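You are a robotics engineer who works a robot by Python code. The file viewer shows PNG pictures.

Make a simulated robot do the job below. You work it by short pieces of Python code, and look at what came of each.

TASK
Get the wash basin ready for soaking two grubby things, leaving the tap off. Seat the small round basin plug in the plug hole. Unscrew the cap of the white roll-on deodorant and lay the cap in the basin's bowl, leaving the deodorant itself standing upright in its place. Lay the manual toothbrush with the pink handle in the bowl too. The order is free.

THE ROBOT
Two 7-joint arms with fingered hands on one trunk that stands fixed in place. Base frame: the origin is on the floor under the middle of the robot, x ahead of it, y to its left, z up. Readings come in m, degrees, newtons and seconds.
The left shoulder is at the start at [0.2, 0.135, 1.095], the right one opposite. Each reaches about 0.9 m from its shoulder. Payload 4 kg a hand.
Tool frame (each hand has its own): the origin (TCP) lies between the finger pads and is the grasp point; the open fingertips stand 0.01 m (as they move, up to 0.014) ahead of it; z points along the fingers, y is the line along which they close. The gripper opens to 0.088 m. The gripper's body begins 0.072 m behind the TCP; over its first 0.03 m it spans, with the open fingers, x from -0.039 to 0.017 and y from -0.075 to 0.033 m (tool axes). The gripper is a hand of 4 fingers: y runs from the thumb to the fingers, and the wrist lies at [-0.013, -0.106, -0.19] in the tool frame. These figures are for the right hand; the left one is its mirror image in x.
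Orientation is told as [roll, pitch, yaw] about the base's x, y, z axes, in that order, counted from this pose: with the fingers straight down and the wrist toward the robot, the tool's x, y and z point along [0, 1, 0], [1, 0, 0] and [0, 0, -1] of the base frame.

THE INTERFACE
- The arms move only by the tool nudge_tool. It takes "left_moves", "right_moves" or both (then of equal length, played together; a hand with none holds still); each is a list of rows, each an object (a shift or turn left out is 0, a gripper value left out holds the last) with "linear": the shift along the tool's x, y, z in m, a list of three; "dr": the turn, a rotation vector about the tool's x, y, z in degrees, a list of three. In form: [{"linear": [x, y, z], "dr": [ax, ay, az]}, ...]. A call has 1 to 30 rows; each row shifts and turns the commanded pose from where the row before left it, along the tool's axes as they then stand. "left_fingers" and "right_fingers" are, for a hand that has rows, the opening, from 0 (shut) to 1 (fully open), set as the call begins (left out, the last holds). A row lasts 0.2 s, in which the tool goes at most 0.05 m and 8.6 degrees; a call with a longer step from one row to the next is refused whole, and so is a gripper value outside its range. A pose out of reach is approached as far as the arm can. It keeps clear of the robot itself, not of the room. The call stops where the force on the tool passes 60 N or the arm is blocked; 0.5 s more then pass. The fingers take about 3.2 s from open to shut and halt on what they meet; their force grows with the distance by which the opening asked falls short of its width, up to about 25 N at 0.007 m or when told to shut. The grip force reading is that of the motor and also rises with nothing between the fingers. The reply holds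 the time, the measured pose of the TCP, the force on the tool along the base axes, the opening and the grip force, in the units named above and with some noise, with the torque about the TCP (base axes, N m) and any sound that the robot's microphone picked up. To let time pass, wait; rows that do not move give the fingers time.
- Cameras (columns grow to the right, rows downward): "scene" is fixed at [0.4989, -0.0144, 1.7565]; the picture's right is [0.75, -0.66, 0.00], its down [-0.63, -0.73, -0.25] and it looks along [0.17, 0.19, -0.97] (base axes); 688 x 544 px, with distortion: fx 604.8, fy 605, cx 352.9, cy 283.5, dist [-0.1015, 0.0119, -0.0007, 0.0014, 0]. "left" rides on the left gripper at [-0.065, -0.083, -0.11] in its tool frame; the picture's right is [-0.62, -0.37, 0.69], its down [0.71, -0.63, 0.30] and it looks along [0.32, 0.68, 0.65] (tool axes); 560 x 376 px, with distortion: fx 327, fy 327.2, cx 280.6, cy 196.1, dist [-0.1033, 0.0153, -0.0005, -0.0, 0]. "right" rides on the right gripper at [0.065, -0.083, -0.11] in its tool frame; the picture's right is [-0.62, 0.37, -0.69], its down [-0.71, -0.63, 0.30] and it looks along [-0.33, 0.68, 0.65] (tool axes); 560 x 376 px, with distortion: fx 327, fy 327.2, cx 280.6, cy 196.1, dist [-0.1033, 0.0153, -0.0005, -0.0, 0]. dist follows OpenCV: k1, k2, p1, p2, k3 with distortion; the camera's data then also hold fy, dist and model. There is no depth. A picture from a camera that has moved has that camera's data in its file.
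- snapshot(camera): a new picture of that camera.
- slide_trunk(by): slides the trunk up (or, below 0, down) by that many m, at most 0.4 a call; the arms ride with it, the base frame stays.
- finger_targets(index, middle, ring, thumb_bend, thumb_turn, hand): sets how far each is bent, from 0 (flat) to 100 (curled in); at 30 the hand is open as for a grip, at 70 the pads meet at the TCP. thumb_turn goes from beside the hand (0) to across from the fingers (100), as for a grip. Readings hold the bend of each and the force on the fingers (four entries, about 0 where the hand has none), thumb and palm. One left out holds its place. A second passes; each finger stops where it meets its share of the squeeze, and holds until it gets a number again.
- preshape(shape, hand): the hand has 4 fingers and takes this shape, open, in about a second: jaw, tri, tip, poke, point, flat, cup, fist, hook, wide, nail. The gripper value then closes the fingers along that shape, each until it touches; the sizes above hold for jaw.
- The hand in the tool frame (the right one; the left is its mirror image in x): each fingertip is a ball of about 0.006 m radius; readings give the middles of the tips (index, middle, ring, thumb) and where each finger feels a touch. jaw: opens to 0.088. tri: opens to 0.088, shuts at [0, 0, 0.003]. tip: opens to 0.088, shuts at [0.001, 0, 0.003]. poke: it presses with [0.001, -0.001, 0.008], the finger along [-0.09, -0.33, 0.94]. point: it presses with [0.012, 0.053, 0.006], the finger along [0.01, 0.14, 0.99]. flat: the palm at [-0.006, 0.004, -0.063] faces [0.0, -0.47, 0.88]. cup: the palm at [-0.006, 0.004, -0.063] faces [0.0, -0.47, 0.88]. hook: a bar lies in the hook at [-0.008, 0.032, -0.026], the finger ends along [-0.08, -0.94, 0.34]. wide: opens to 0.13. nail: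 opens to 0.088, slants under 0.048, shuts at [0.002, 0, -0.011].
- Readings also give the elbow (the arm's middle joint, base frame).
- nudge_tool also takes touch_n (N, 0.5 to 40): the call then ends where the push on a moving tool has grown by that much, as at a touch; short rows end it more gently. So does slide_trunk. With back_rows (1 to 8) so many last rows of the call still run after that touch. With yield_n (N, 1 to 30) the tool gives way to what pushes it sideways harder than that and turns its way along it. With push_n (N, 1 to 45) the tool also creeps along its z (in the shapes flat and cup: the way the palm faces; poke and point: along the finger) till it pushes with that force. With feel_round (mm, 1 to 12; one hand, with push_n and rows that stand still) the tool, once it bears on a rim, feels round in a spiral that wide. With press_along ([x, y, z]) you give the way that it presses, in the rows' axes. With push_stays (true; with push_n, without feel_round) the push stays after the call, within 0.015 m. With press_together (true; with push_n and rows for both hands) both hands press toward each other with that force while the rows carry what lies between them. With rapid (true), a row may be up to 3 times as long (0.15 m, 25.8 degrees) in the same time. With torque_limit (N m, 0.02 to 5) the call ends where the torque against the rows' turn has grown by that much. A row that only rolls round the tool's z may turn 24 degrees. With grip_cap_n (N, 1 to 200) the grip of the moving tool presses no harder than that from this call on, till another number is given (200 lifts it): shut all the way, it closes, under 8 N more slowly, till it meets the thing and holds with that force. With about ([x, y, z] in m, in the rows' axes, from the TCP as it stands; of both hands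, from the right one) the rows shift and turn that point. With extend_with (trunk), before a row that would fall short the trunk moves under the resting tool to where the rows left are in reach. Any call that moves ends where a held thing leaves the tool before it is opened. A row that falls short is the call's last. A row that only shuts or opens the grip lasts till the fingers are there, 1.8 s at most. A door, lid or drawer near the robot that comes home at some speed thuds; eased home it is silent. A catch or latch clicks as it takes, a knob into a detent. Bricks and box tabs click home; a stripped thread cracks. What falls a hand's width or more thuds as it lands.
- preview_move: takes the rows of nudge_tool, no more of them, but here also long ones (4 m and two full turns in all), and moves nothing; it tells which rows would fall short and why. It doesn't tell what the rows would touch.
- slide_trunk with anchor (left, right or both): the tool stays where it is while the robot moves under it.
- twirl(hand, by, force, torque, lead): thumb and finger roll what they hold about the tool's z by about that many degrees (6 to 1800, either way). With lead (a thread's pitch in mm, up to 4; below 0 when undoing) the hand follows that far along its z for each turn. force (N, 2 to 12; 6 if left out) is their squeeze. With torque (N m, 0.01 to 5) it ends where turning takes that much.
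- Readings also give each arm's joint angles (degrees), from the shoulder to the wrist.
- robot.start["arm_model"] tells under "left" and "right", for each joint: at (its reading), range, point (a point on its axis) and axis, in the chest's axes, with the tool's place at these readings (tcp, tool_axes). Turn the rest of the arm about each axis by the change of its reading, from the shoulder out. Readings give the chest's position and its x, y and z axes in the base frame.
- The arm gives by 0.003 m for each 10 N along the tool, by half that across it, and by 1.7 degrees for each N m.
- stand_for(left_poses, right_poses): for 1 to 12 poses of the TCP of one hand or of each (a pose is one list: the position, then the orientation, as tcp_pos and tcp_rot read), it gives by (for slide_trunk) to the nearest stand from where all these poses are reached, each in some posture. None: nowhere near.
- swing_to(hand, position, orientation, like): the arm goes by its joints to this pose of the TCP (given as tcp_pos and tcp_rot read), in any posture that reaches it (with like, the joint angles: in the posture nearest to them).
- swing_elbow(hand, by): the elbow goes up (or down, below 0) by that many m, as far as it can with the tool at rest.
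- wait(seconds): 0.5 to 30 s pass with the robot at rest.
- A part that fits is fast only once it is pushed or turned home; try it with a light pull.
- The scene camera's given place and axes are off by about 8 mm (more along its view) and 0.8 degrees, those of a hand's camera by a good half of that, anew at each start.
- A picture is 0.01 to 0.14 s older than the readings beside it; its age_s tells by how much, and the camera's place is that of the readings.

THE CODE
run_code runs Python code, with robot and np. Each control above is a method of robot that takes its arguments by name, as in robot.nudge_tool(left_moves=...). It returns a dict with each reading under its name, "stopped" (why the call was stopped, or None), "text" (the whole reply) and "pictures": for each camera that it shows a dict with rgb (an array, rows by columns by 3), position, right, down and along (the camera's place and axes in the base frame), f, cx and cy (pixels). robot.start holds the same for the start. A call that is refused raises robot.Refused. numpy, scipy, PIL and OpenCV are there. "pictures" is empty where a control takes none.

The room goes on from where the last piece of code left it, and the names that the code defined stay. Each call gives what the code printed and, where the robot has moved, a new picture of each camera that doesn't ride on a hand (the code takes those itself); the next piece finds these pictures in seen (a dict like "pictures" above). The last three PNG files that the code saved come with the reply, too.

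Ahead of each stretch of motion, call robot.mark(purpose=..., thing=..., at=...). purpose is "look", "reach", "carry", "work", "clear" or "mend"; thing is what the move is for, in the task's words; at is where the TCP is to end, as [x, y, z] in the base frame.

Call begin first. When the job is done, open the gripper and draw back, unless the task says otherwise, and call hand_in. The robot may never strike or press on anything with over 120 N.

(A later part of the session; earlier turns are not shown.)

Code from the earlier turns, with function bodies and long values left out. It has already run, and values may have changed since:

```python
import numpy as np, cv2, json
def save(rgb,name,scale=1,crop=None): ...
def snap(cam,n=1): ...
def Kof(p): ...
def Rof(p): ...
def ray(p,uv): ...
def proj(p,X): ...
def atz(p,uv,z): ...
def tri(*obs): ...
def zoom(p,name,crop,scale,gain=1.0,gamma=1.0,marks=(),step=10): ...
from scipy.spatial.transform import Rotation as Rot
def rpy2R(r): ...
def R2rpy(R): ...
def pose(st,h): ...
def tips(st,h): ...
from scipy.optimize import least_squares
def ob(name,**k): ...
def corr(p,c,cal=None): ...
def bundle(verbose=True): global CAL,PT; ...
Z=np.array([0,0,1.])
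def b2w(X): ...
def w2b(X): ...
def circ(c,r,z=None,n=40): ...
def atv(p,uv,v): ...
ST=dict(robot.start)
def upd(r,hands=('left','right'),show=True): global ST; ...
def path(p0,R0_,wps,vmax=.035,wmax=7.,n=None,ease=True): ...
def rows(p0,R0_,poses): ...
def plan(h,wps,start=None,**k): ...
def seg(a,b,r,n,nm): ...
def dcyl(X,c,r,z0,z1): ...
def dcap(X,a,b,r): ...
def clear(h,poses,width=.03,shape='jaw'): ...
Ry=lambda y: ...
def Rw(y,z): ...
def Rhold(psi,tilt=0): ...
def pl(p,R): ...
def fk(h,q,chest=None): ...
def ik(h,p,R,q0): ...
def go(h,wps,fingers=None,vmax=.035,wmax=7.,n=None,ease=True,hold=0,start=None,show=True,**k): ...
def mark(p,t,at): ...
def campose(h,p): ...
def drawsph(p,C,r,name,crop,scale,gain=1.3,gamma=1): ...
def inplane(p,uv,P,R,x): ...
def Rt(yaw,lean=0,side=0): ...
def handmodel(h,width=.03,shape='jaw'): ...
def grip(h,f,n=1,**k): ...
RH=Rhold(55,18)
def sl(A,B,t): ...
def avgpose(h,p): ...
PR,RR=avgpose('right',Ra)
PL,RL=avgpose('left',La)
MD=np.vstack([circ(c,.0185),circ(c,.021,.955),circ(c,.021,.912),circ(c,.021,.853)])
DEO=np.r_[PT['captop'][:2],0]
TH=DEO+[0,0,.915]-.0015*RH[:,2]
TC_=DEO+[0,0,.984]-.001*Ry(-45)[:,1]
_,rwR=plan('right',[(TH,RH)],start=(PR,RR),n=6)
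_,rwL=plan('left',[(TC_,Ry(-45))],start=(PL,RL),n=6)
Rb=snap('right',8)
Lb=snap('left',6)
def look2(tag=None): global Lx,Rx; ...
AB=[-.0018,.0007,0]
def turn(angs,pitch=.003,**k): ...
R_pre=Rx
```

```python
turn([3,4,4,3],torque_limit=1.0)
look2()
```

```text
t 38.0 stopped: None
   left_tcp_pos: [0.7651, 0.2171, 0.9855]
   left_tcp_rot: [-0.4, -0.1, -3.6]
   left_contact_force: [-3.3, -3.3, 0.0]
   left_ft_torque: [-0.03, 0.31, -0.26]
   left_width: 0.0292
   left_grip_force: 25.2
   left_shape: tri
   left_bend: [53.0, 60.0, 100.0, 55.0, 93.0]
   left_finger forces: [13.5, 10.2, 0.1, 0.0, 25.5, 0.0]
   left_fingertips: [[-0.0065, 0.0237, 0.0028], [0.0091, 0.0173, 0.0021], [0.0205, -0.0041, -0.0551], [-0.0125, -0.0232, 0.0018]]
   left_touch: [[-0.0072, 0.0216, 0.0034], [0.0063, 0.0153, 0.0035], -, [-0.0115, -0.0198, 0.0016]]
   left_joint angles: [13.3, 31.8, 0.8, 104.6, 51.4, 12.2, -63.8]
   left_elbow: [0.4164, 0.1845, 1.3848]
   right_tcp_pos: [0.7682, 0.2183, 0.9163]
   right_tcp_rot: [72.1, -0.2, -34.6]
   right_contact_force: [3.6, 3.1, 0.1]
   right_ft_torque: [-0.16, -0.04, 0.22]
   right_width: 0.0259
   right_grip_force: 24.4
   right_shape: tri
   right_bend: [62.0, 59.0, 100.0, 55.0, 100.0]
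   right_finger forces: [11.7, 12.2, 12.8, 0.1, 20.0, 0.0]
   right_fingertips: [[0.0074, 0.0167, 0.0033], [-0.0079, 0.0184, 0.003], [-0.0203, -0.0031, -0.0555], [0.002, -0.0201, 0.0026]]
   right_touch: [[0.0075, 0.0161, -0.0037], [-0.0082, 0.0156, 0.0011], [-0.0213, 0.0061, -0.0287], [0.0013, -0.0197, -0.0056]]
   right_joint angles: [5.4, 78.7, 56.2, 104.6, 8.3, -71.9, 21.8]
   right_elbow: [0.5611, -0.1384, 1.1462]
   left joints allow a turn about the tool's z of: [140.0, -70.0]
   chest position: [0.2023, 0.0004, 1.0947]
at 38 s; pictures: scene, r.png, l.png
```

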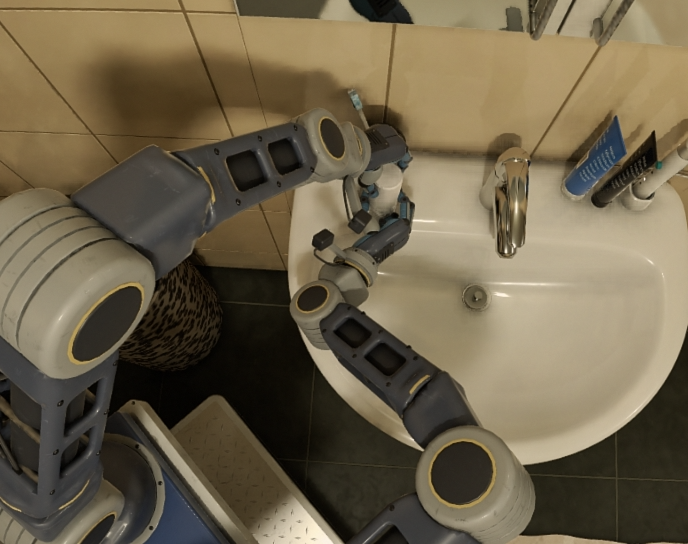

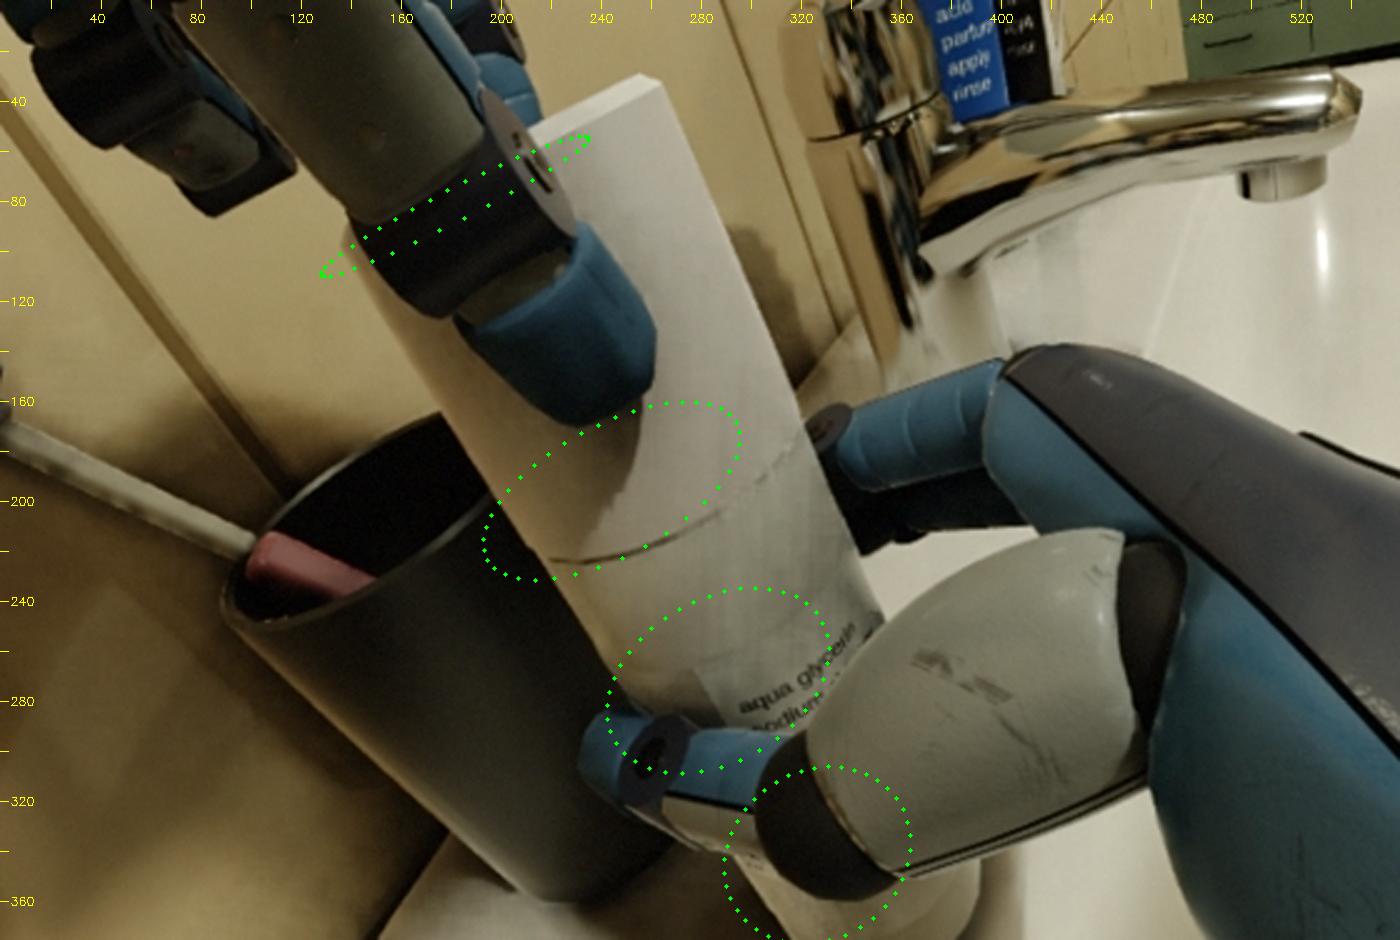

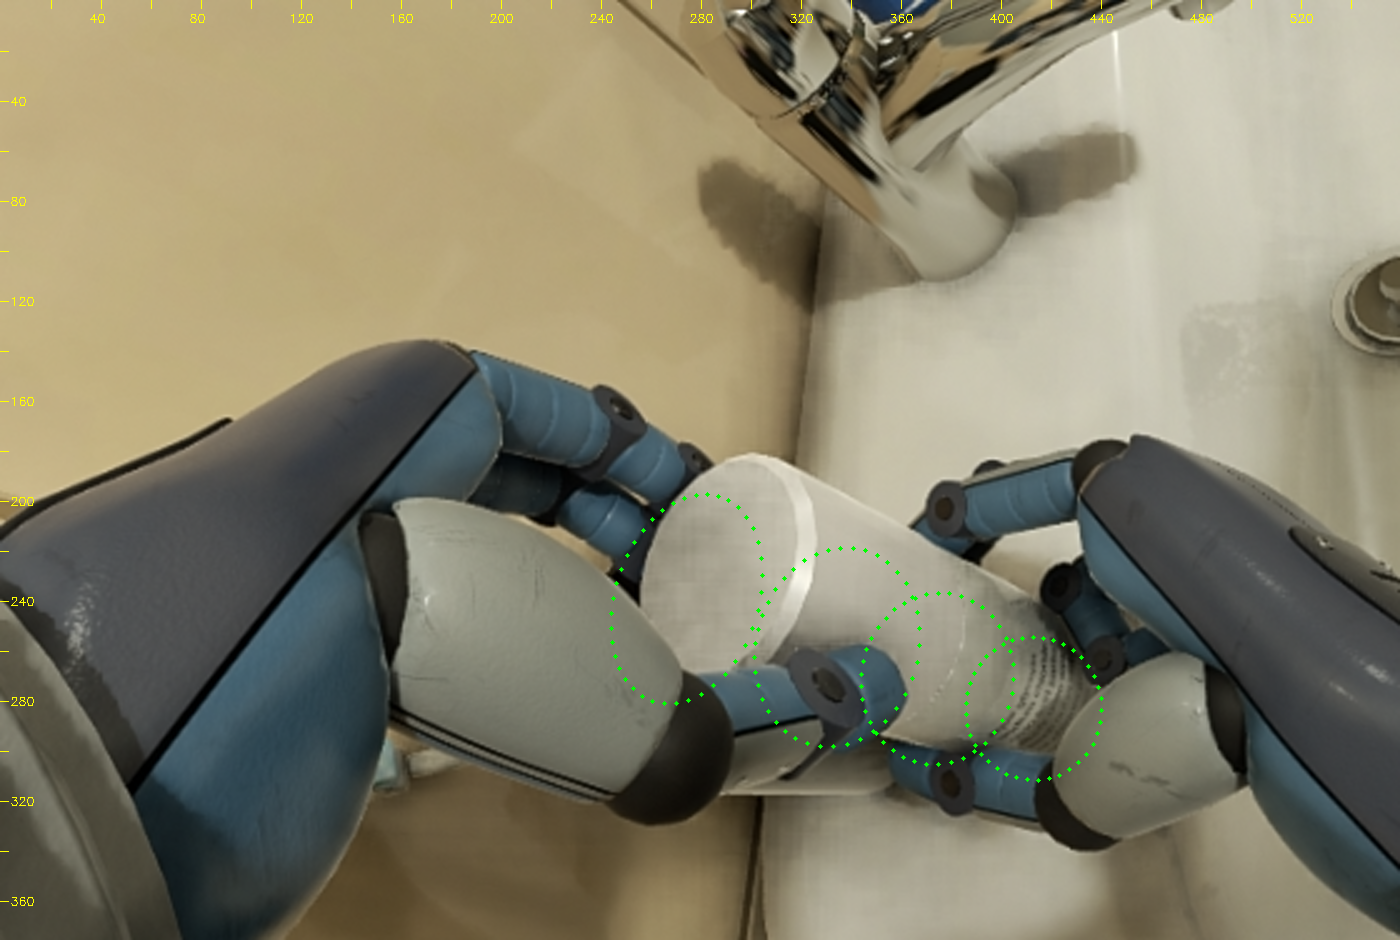

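```python
Rc_,Lc_=corr(Rx,'right'),corr(Lx,'left');Rm,Lm=Rx,Lx
def fitcyl(obs,c0,r=.0208,tilt=False):
    def f(x):
        c=np.r_[x[:2],.93];a=np.r_[x[2:4],1];a/=np.linalg.norm(a);e=[]
        for p,uv in obs:
            o,d=ray(p,uv);n=np.cross(a,d);e.append(abs((o-c)@n)/np.linalg.norm(n)-r)
        return np.r_[e,x[2:4]*(.001 if tilt else 1)]
    s=least_squares(f,np.r_[c0[:2],0,0]);return s.x,s.fun
x,e=fitcyl([(Rc_,(294,100)),(Rc_,(321,167)),(Rc_,(352,245)),(Rc_,(176,162)),(Rc_,(213,220)),(Rc_,(247,277)),(Lc_,(340,196)),(Lc_,(375,216)),(Lc_,(410,238)),(Lc_,(365,296))],DEO+w2b([0,-.012,0]),tilt=True)
print(b2w(np.r_[x[:2],0]),np.degrees(b2w(np.r_[x[2:],0])),e.round(4))
print('top',b2w(atz(Lc_,(288,226.5),.9995)))
def oncyl(p,uv,c,r=.021):
    o,d=ray(p,uv);oc=o[:2]-c[:2];A=d[:2]@d[:2];Bq=oc@d[:2];t=(-Bq-np.sqrt(max(Bq*Bq-A*(oc@oc-r*r),0)))/A;X=o+t*d
    return round(float(np.degrees(np.arctan2(X[1]-c[1],X[0]-c[0]))%360),1),round(X[2],4)
print('n before',oncyl(corr(Rb,'right'),(273,277),DEO),'g',oncyl(corr(Rb,'right'),(246,285),DEO))
print('n now',oncyl(Rc_,(341,251),x),'g',oncyl(Rc_,(318,271),x))
zoom(Rx,'r.png',(120,10,400,376),4,gain=6,gamma=1.6)
zoom(R_pre,'l.png',(90,10,370,376),4,gain=6,gamma=1.6)
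```

```text
[0.39236629 0.68836131 0.        ] [1.11614548 1.18434413 0.        ] [-0.0001  0.0001  0.0005  0.0014  0.0013  0.0022  0.0016  0.0015  0.0004
 -0.001   0.      0.    ]
top [0.39425333 0.68944588 0.9995    ]
n before (175.1, np.float64(0.9281)) g (140.0, np.float64(0.9256))
n now (225.9, np.float64(0.9264)) g (192.5, np.float64(0.9278))
at 38 s; pictures: r.png, l.png
```

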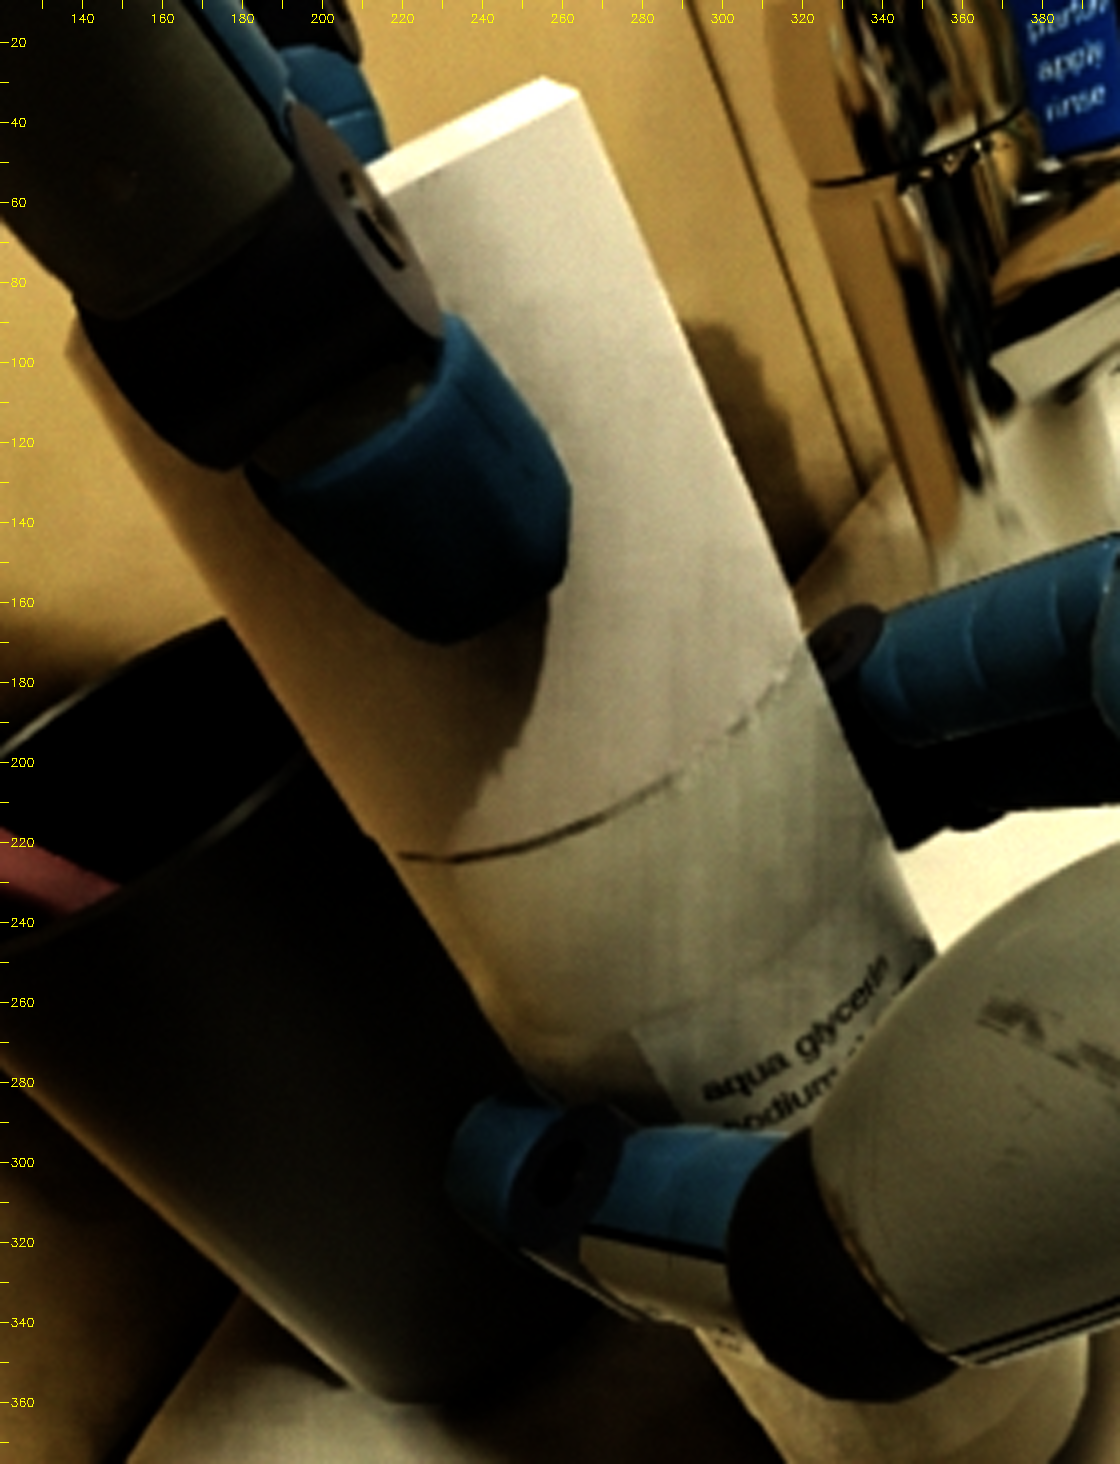

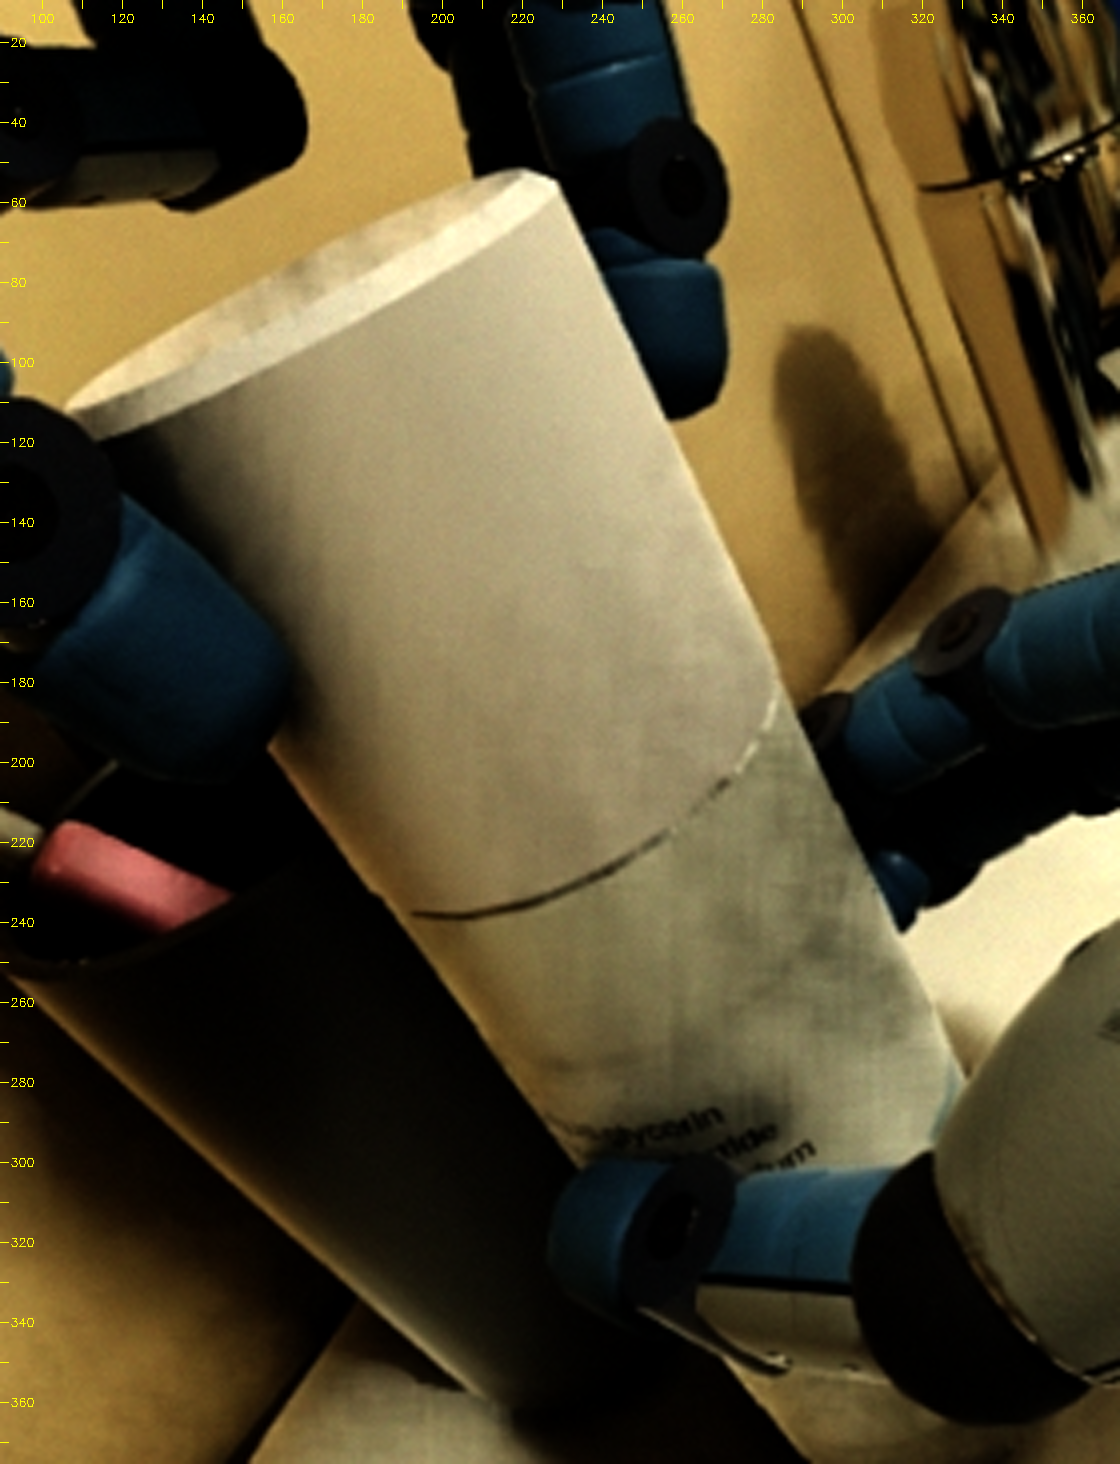

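```python
mark('mend','white roll-on deodorant',pose(ST,'left')[0])
z0=[{'linear':[0,0,0]}]
upd(robot.nudge_tool(left_moves=z0*2,right_moves=z0*2,left_fingers=.68,right_fingers=0,grip_cap_n=12))
look2()
```

```text
t 40.1 stopped: None
   left_tcp_pos: [0.7627, 0.2173, 0.986]
   left_tcp_rot: [-0.4, 0.2, -3.4]
   left_contact_force: [-1.1, -0.3, -0.6]
   left_mean force: [-0.65, -1.04, 0.12]
   left_ft_torque: [0.02, 0.01, 0.01]
   left_width: 0.0595
   left_grip_force: 0.0
   left_shape: tri
   left_bend: [43.0, 43.0, 95.0, 43.0, 99.0]
   left_finger forces: [0.0, 0.1, 0.0, 0.1, 0.1, 0.1]
   left_fingertips: [[-0.0076, 0.0361, 0.0032], [0.0075, 0.035, 0.0025], [0.0211, -0.0058, -0.047], [0.0004, -0.0366, 0.002]]
   left_joint angles: [12.6, 31.7, -0.1, 104.5, 51.0, 12.9, -63.0]
   left_elbow: [0.417, 0.1821, 1.3795]
   right_tcp_pos: [0.7677, 0.2169, 0.9171]
   right_tcp_rot: [72.4, 0.0, -35.0]
   right_contact_force: [-0.6, 0.6, -0.4]
   right_mean force: [0.53, 0.83, -0.07]
   right_ft_torque: [0.02, 0.01, 0.02]
   right_width: 0.0283
   right_grip_force: 12.3
   right_shape: tri
   right_bend: [62.0, 59.0, 100.0, 56.0, 100.0]
   right_finger forces: [2.7, 5.5, 6.5, 0.0, 10.2, 0.1]
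   right_fingertips: [[0.0061, 0.0156, 0.0015], [-0.0071, 0.0189, 0.0034], [-0.0203, -0.0031, -0.0555], [-0.0012, -0.0222, 0.0025]]
   right_touch: [[0.0056, 0.0144, -0.003], [-0.0075, 0.0149, -0.0001], [-0.0224, 0.0066, -0.028], [-0.0008, -0.0213, -0.0062]]
   right_joint angles: [5.4, 78.8, 56.4, 104.8, 8.5, -72.5, 22.0]
   right_elbow: [0.5576, -0.139, 1.1426]
   left joints allow a turn about the tool's z of: [150.0, -70.0]
   right joints allow a turn about the tool's z of: [220.0, -260.0]
   chest position: [0.2023, 0.0004, 1.0947]
at 40 s; pictures: scene, r.png, l.png
```

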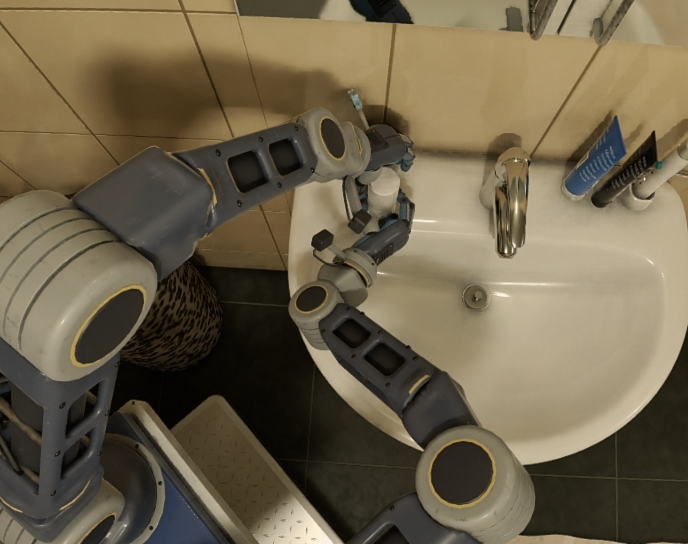

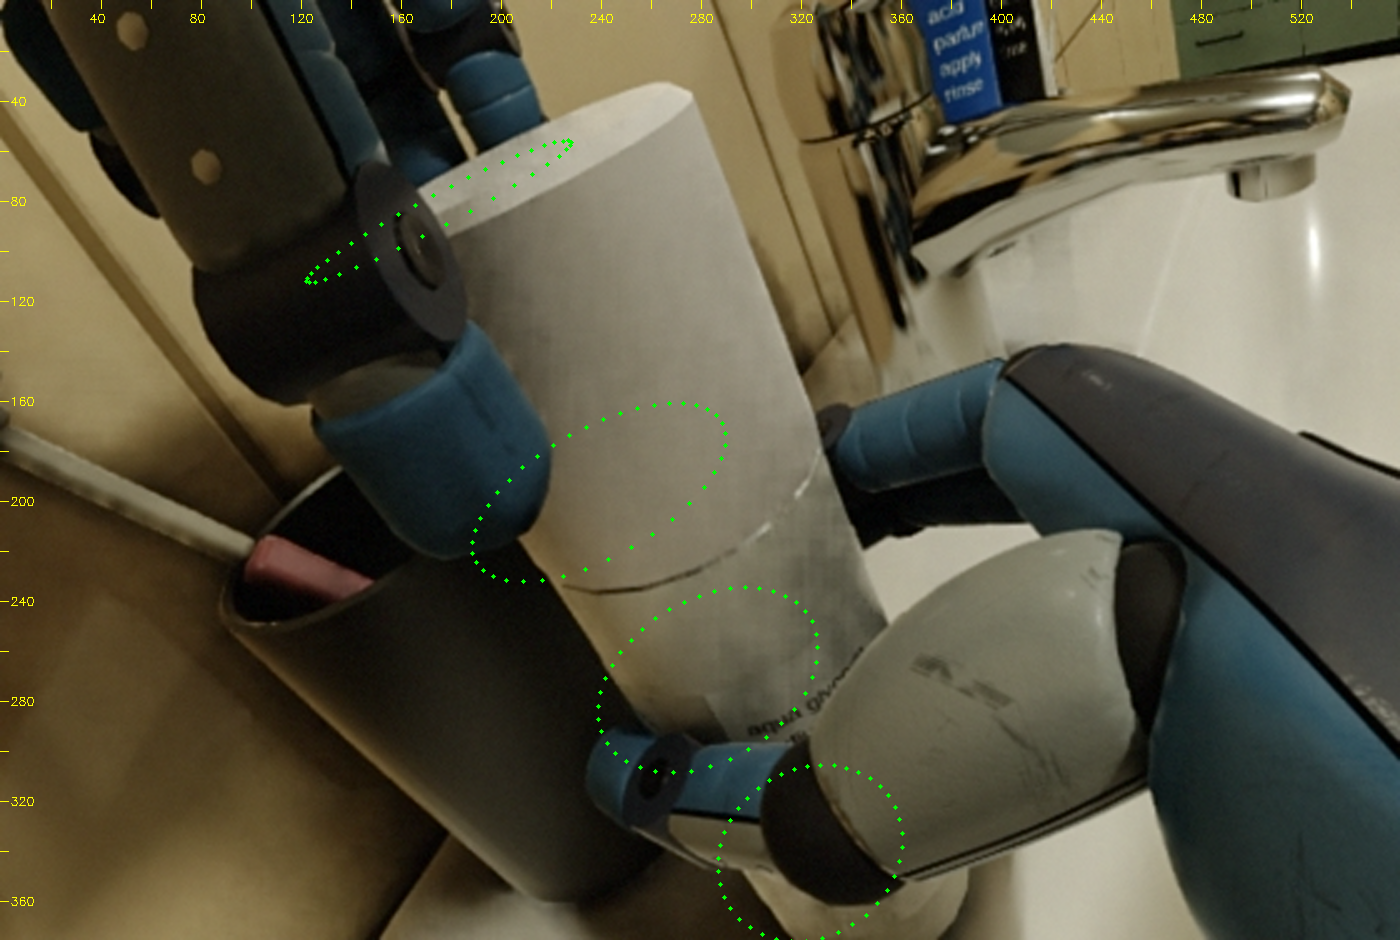

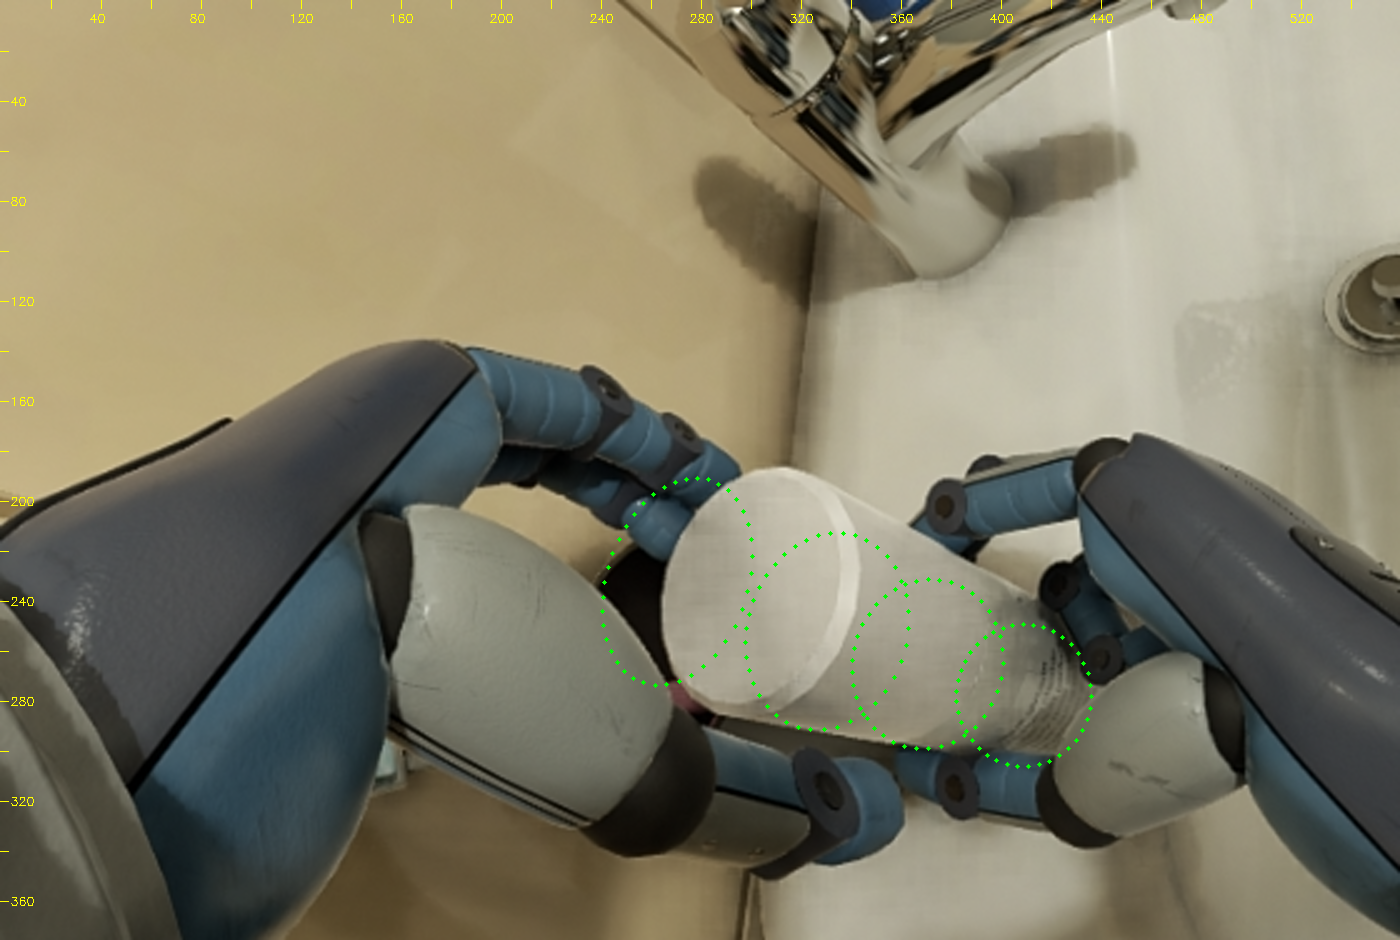

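```python
Rc_,Lc_=corr(Rx,'right'),corr(Lx,'left')
top,e=tri((Rc_,(208,64)),(Lc_,(301,234)));print('top',b2w(top),e)
x,e=fitcyl([(Rc_,(298,93)),(Rc_,(323,156)),(Rc_,(353,243)),(Rc_,(215,222)),(Rc_,(247,276)),(Lc_,(350,206)),(Lc_,(380,222)),(Lc_,(410,239)),(Lc_,(300,288)),(Lc_,(355,297))],DEO+w2b([0,-.016,0]),tilt=True)
print(b2w(np.r_[x[:2],0]),np.degrees(b2w(np.r_[x[2:],0])),e.round(4))
PR,RR=avgpose('right',Rx);PL,RL=avgpose('left',Lx)
tc=PR+np.array([[0.0056, 0.0144, -0.003], [-0.0075, 0.0149, -0.0001], [-0.0224, 0.0066, -0.028], [-0.0008, -0.0213, -0.0062]])@RR.T
def f(c):
    a=top-np.r_[c,.917];a/=np.linalg.norm(a);return np.linalg.norm(np.cross(tc-top,a),axis=1)-.0208
s=least_squares(f,x[:2]);mid=np.r_[s.x,.917];ax=(top-mid)/np.linalg.norm(top-mid);print('mid',b2w(mid),s.fun.round(4),'tilt',np.degrees(b2w(ax)[:2]))
def ring3(c,a,r,n=40):
    e1=np.cross(a,[1,0,0.3]);e1/=np.linalg.norm(e1);e2=np.cross(a,e1);t=np.linspace(0,2*np.pi,n,endpoint=False);return c+r*(np.outer(np.cos(t),e1)+np.outer(np.sin(t),e2))
MM=np.vstack([ring3(top,ax,.0185),ring3(top-.0445*ax,ax,.021),ring3(top-.146*ax,ax,.02)])
zoom(Rx,'r.png',(80,0,420,376),3,gain=4,gamma=.8,step=20,marks=proj(Rc_,MM))
zoom(Lx,'l.png',(220,150,500,376),4,gain=1.1,step=20,marks=proj(Lc_,MM))
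```

```text
top [0.38685812 0.67719616 1.0016    ] [0.0002, 0.0002]
[0.38729346 0.68108599 0.        ] [ 0.49545034 -0.74444016  0.        ] [ 0.0001  0.0006  0.0003 -0.0012 -0.0003 -0.0014 -0.001  -0.0009 -0.0001
 -0.0009 -0.     -0.    ]
mid [0.39024848 0.68193594 0.917     ] [ 0.0008 -0.0005  0.0002  0.0003] tilt [-2.29071292 -3.20244794]
at 40 s; pictures: r.png, l.png
```

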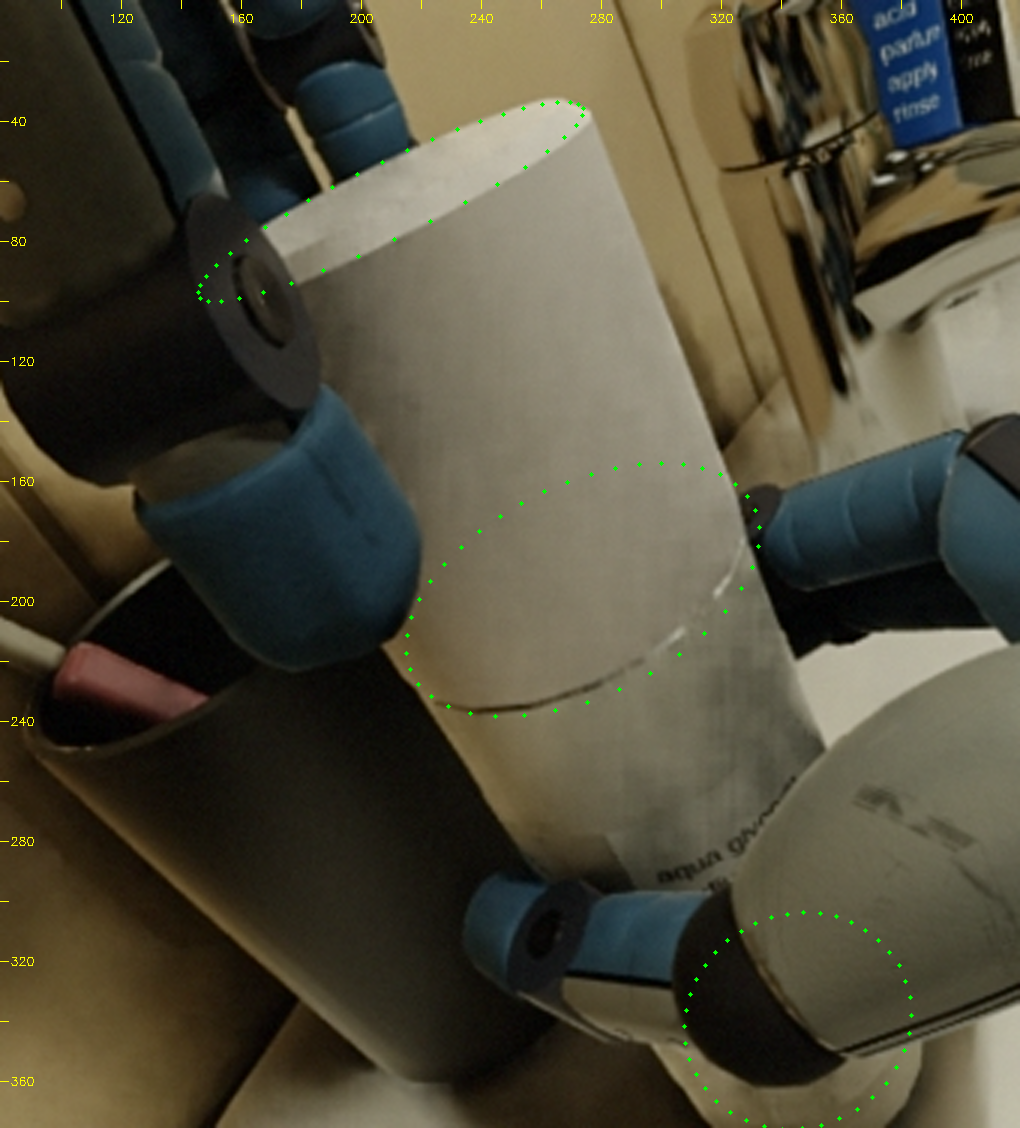

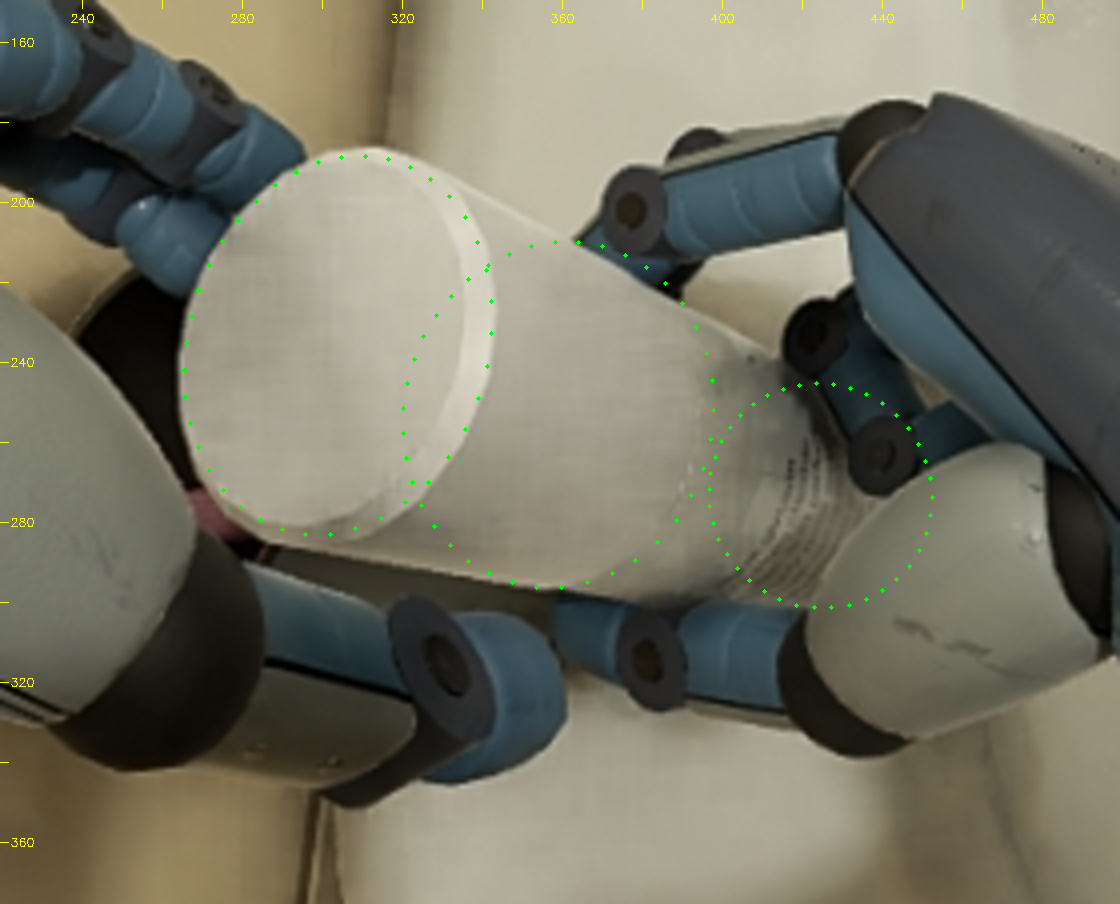

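```python
top=w2b([.3872,.6778,1.0008]);ax=w2b([-.035,-.052,1]);ax/=np.linalg.norm(ax)
Q=Rot.align_vectors([ax],[Z])[0].as_matrix();RG=Q@Ry(12);TG=top-.016*ax-.0005*RG[:,1]
mark('mend','white roll-on deodorant',TG)
go('left',[(TG,RG)],start=(PL,RL),n=4,show=False)
grip('left',0,2,grip_cap_n=18)
print(ST['right_contact_force'],ST['right_finger forces'])
look2()
```

```text
uvz [0.3875 0.6802 0.9868]
t 43.5 stopped: None
   left_tcp_pos: [0.7551, 0.2069, 0.9868]
   left_tcp_rot: [0.2, -4.2, 12.4]
   left_contact_force: [1.4, 0.3, 0.2]
   left_mean force: [0.5, 0.18, 0.12]
   left_ft_torque: [0.02, 0.03, -0.01]
   left_width: 0.0331
   left_grip_force: 17.3
   left_shape: tri
   left_bend: [54.0, 55.0, 99.0, 56.0, 100.0]
   left_finger forces: [9.4, 7.0, 0.0, 0.0, 16.4, 0.0]
   left_fingertips: [[-0.0069, 0.0235, 0.0036], [0.0085, 0.0226, 0.0029], [0.0212, -0.0061, -0.0522], [0.0, -0.024, 0.002]]
   left_touch: [[-0.007, 0.0202, 0.0037], [0.0061, 0.0199, 0.0028], -, [-0.0003, -0.0202, 0.0026]]
   left_joint angles: [7.4, 28.9, -0.1, 111.8, 59.3, -3.8, -55.6]
   left_elbow: [0.4034, 0.1646, 1.3949]
   left joints allow a turn about the tool's z of: [200.0, 0.0]
   chest position: [0.2023, 0.0003, 1.0947]
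[-1.1, 0.4, 1.0] [2.1, 5.2, 4.3, 0.0, 8.8, 0.1]
at 43 s; pictures: scene, r.png, l.png
```

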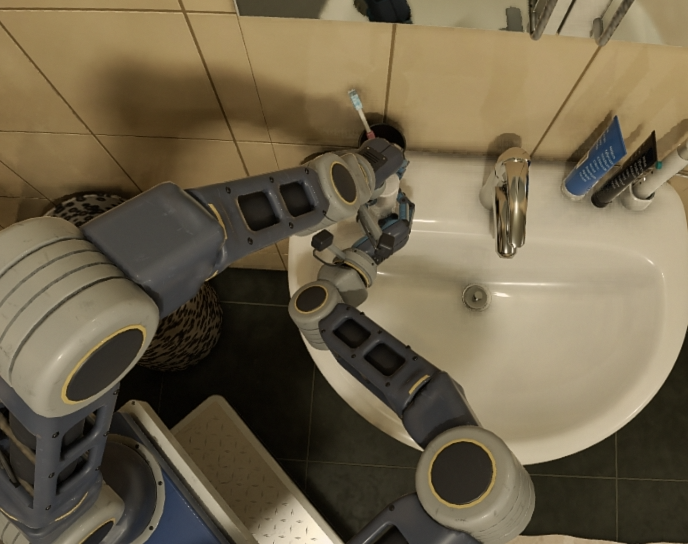

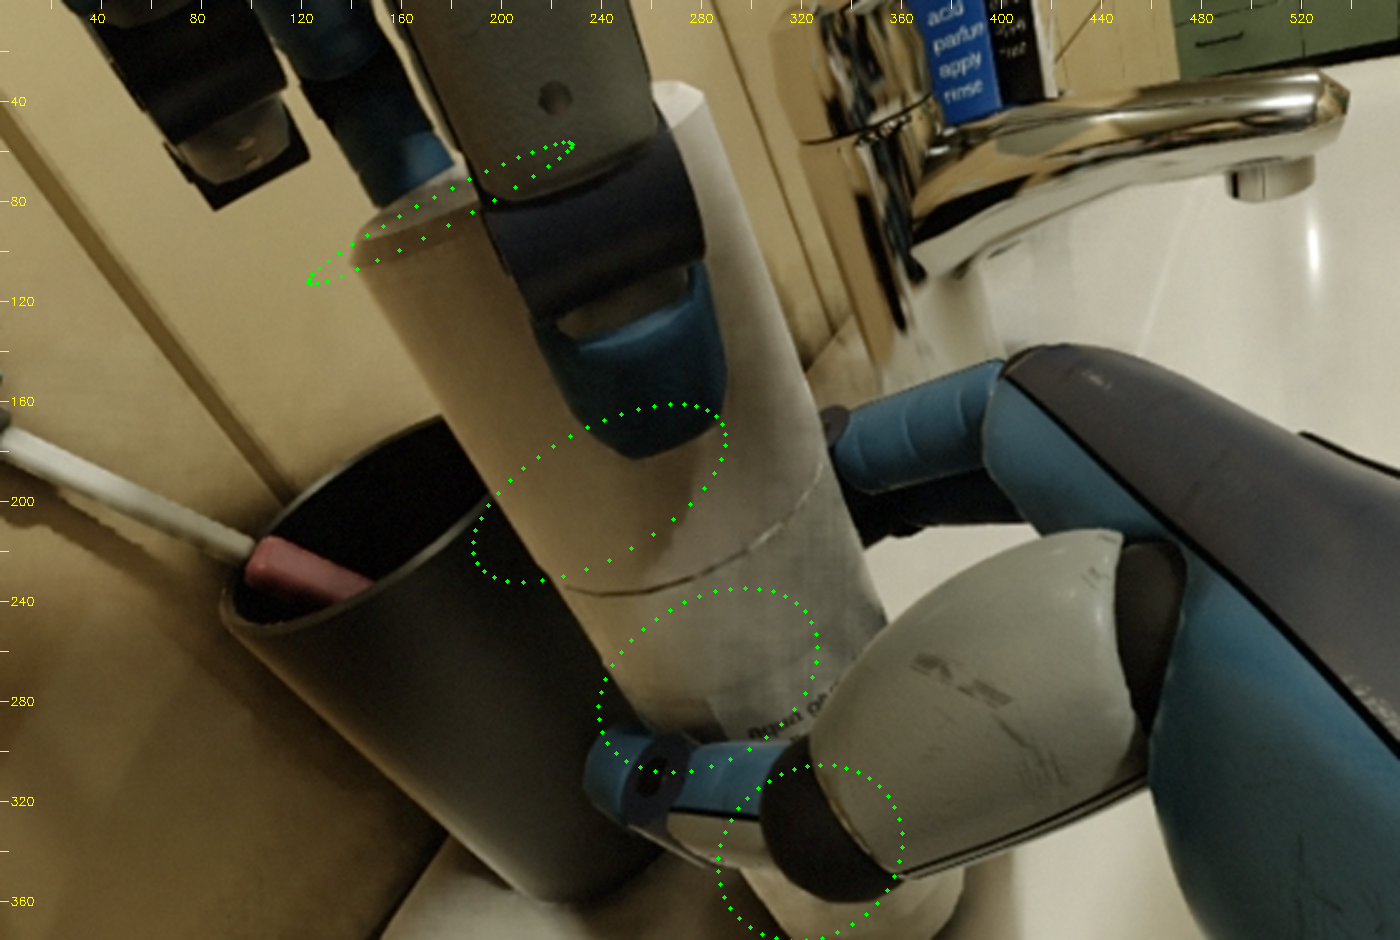

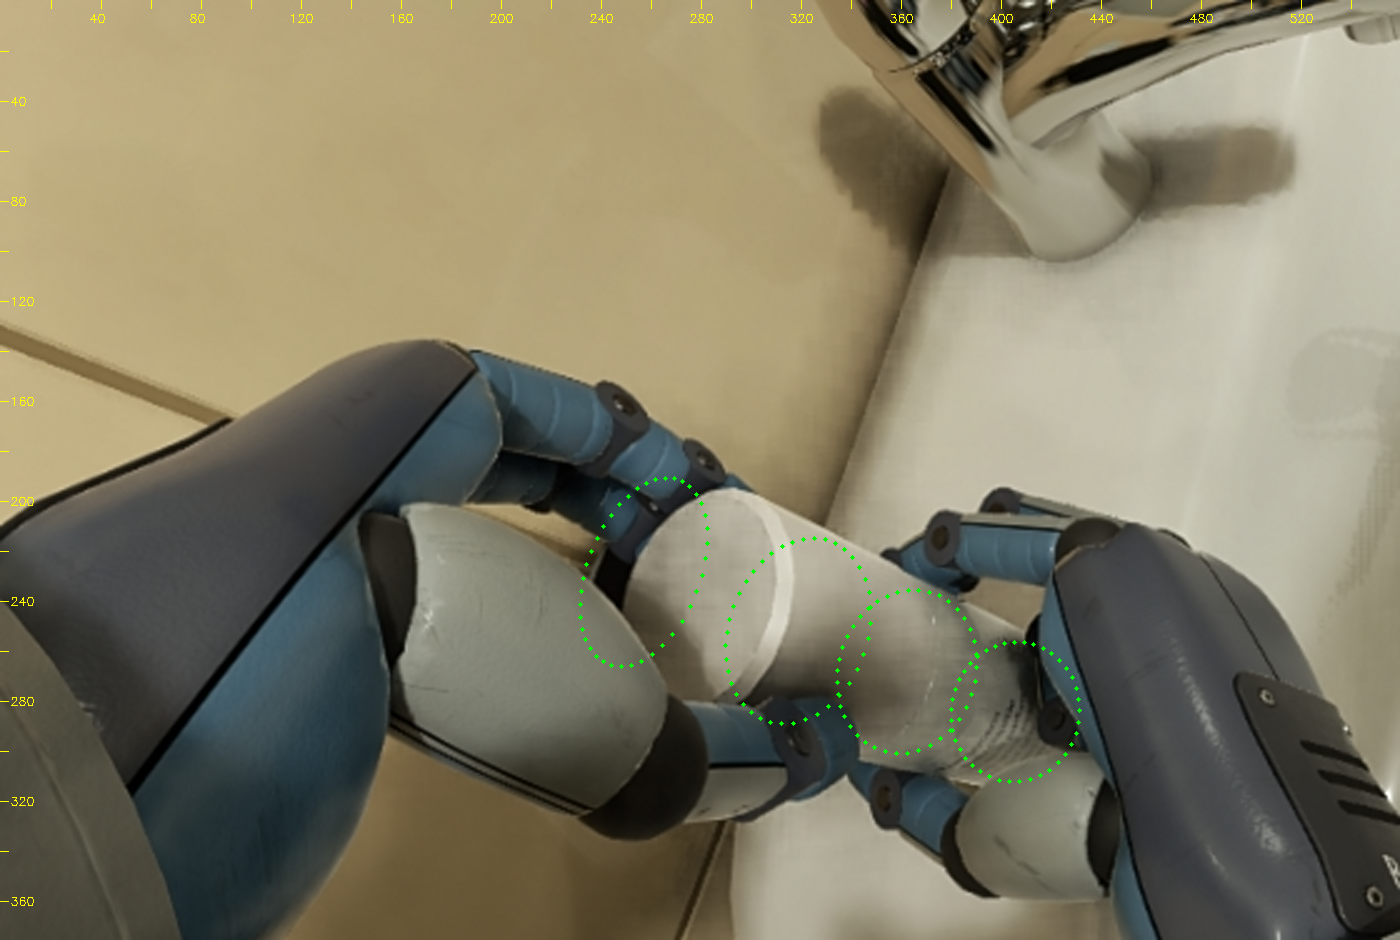

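```python
PR,RR=avgpose('right',Rx);PL,RL=avgpose('left',Lx)
D2=w2b([.3896,.6955,0]);RH2=Rhold(51,30);fH=np.array([np.cos(np.radians(51)),np.sin(np.radians(51)),0])
TL=D2-Ry(-45)@np.array([-.0025,.0005,0])+[0,0,PL[2]-.001];TR=D2+.010*fH+[0,0,.904]
print(clear('right',[(TR+.005*fH,RH2)],.025,'tri'))
mark('mend','white roll-on deodorant',TL)
grip('right',.66,1)
psL,rwL=plan('left',[(TL,Ry(-45))],start=(PL,RL),n=10)
psR,rwR=plan('right',[(TR,RH2)],start=(PR,RR),n=8);rwR=z0*2+rwR
upd(robot.nudge_tool(left_moves=rwL,right_moves=rwR))
MD=np.vstack([circ(D2,.0185,.9995),circ(D2,.021,.955),circ(D2,.021,.853)])
look2()
```

```text
{'wall': (0.079, 'fing', 0), 'deo': (-0.007, 'fing', 0), 'cup': (0.007, 'fing', 0), 'brush': (0.07, 'thumb', 0), 'tap': (0.118, 'fing', 0), 'basin': (0.031, 'curl', 0)}
t 44.9 stopped: None
   right_tcp_pos: [0.7675, 0.2173, 0.9161]
   right_tcp_rot: [72.3, 0.1, -35.0]
   right_contact_force: [-1.2, -1.0, -0.1]
   right_mean force: [-0.92, -0.61, 0.12]
   right_ft_torque: [-0.05, 0.03, -0.01]
   right_width: 0.0578
   right_grip_force: 0.1
   right_shape: tri
   right_bend: [43.0, 43.0, 93.0, 44.0, 100.0]
   right_finger forces: [0.0, 0.0, 2.2, 0.1, 0.0, 0.0]
   right_fingertips: [[0.008, 0.0344, 0.0038], [-0.0068, 0.0355, 0.003], [-0.0203, -0.006, -0.0435], [-0.0015, -0.0366, 0.0014]]
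   right_touch: [-, -, [-0.0199, -0.0007, -0.0244], -]
   right_joint angles: [5.5, 78.7, 56.4, 104.9, 8.6, -72.5, 22.0]
   right_elbow: [0.5572, -0.1388, 1.1469]
   right joints allow a turn about the tool's z of: [60.0, -230.0]
   chest position: [0.2023, 0.0003, 1.0948]
t 47.4 stopped: None
   left_tcp_pos: [0.7697, 0.2178, 0.9849]
   left_tcp_rot: [0.0, -0.3, -45.0]
   left_contact_force: [1.1, -0.1, 5.1]
   left_ft_torque: [-0.15, -0.12, 0.02]
   left_width: 0.0327
   left_grip_force: 17.8
   left_shape: tri
   left_bend: [54.0, 55.0, 100.0, 55.0, 100.0]
   left_finger forces: [9.4, 8.6, 0.0, 0.0, 17.2, 0.0]
   left_fingertips: [[-0.0086, 0.0226, 0.0029], [0.0069, 0.0227, 0.0025], [0.0208, -0.0043, -0.0555], [0.0008, -0.0239, 0.002]]
   left_touch: [[-0.0073, 0.0203, 0.0034], [0.0055, 0.0199, 0.003], -, [0.0004, -0.0205, 0.0016]]
   left_joint angles: [33.9, 41.6, 23.2, 89.8, 30.4, 37.0, -85.8]
   left_elbow: [0.4263, 0.2719, 1.3417]
   right_tcp_pos: [0.774, 0.2254, 0.9031]
   right_tcp_rot: [60.0, 0.3, -39.1]
   right_contact_force: [0.4, 0.7, -0.3]
   right_ft_torque: [-0.01, 0.01, -0.01]
   right_width: 0.0578
   right_grip_force: 0.1
   right_shape: tri
   right_bend: [43.0, 43.0, 95.0, 44.0, 100.0]
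   right_finger forces: [0.0, 0.0, 0.0, 0.0, 0.0, 0.0]
   right_fingertips: [[0.008, 0.0344, 0.0038], [-0.0068, 0.0355, 0.003], [-0.0216, -0.0064, -0.045], [0.0002, -0.0362, 0.0025]]
   right_joint angles: [0.7, 75.6, 56.5, 100.0, 26.3, -70.2, 11.2]
   right_elbow: [0.5578, -0.108, 1.1674]
   left joints allow a turn about the tool's z of: [100.0, -110.0]
   right joints allow a turn about the tool's z of: [240.0, -320.0]
   chest position: [0.2022, 0.0005, 1.0948]
at 47 s; pictures: scene, r.png, l.png
```

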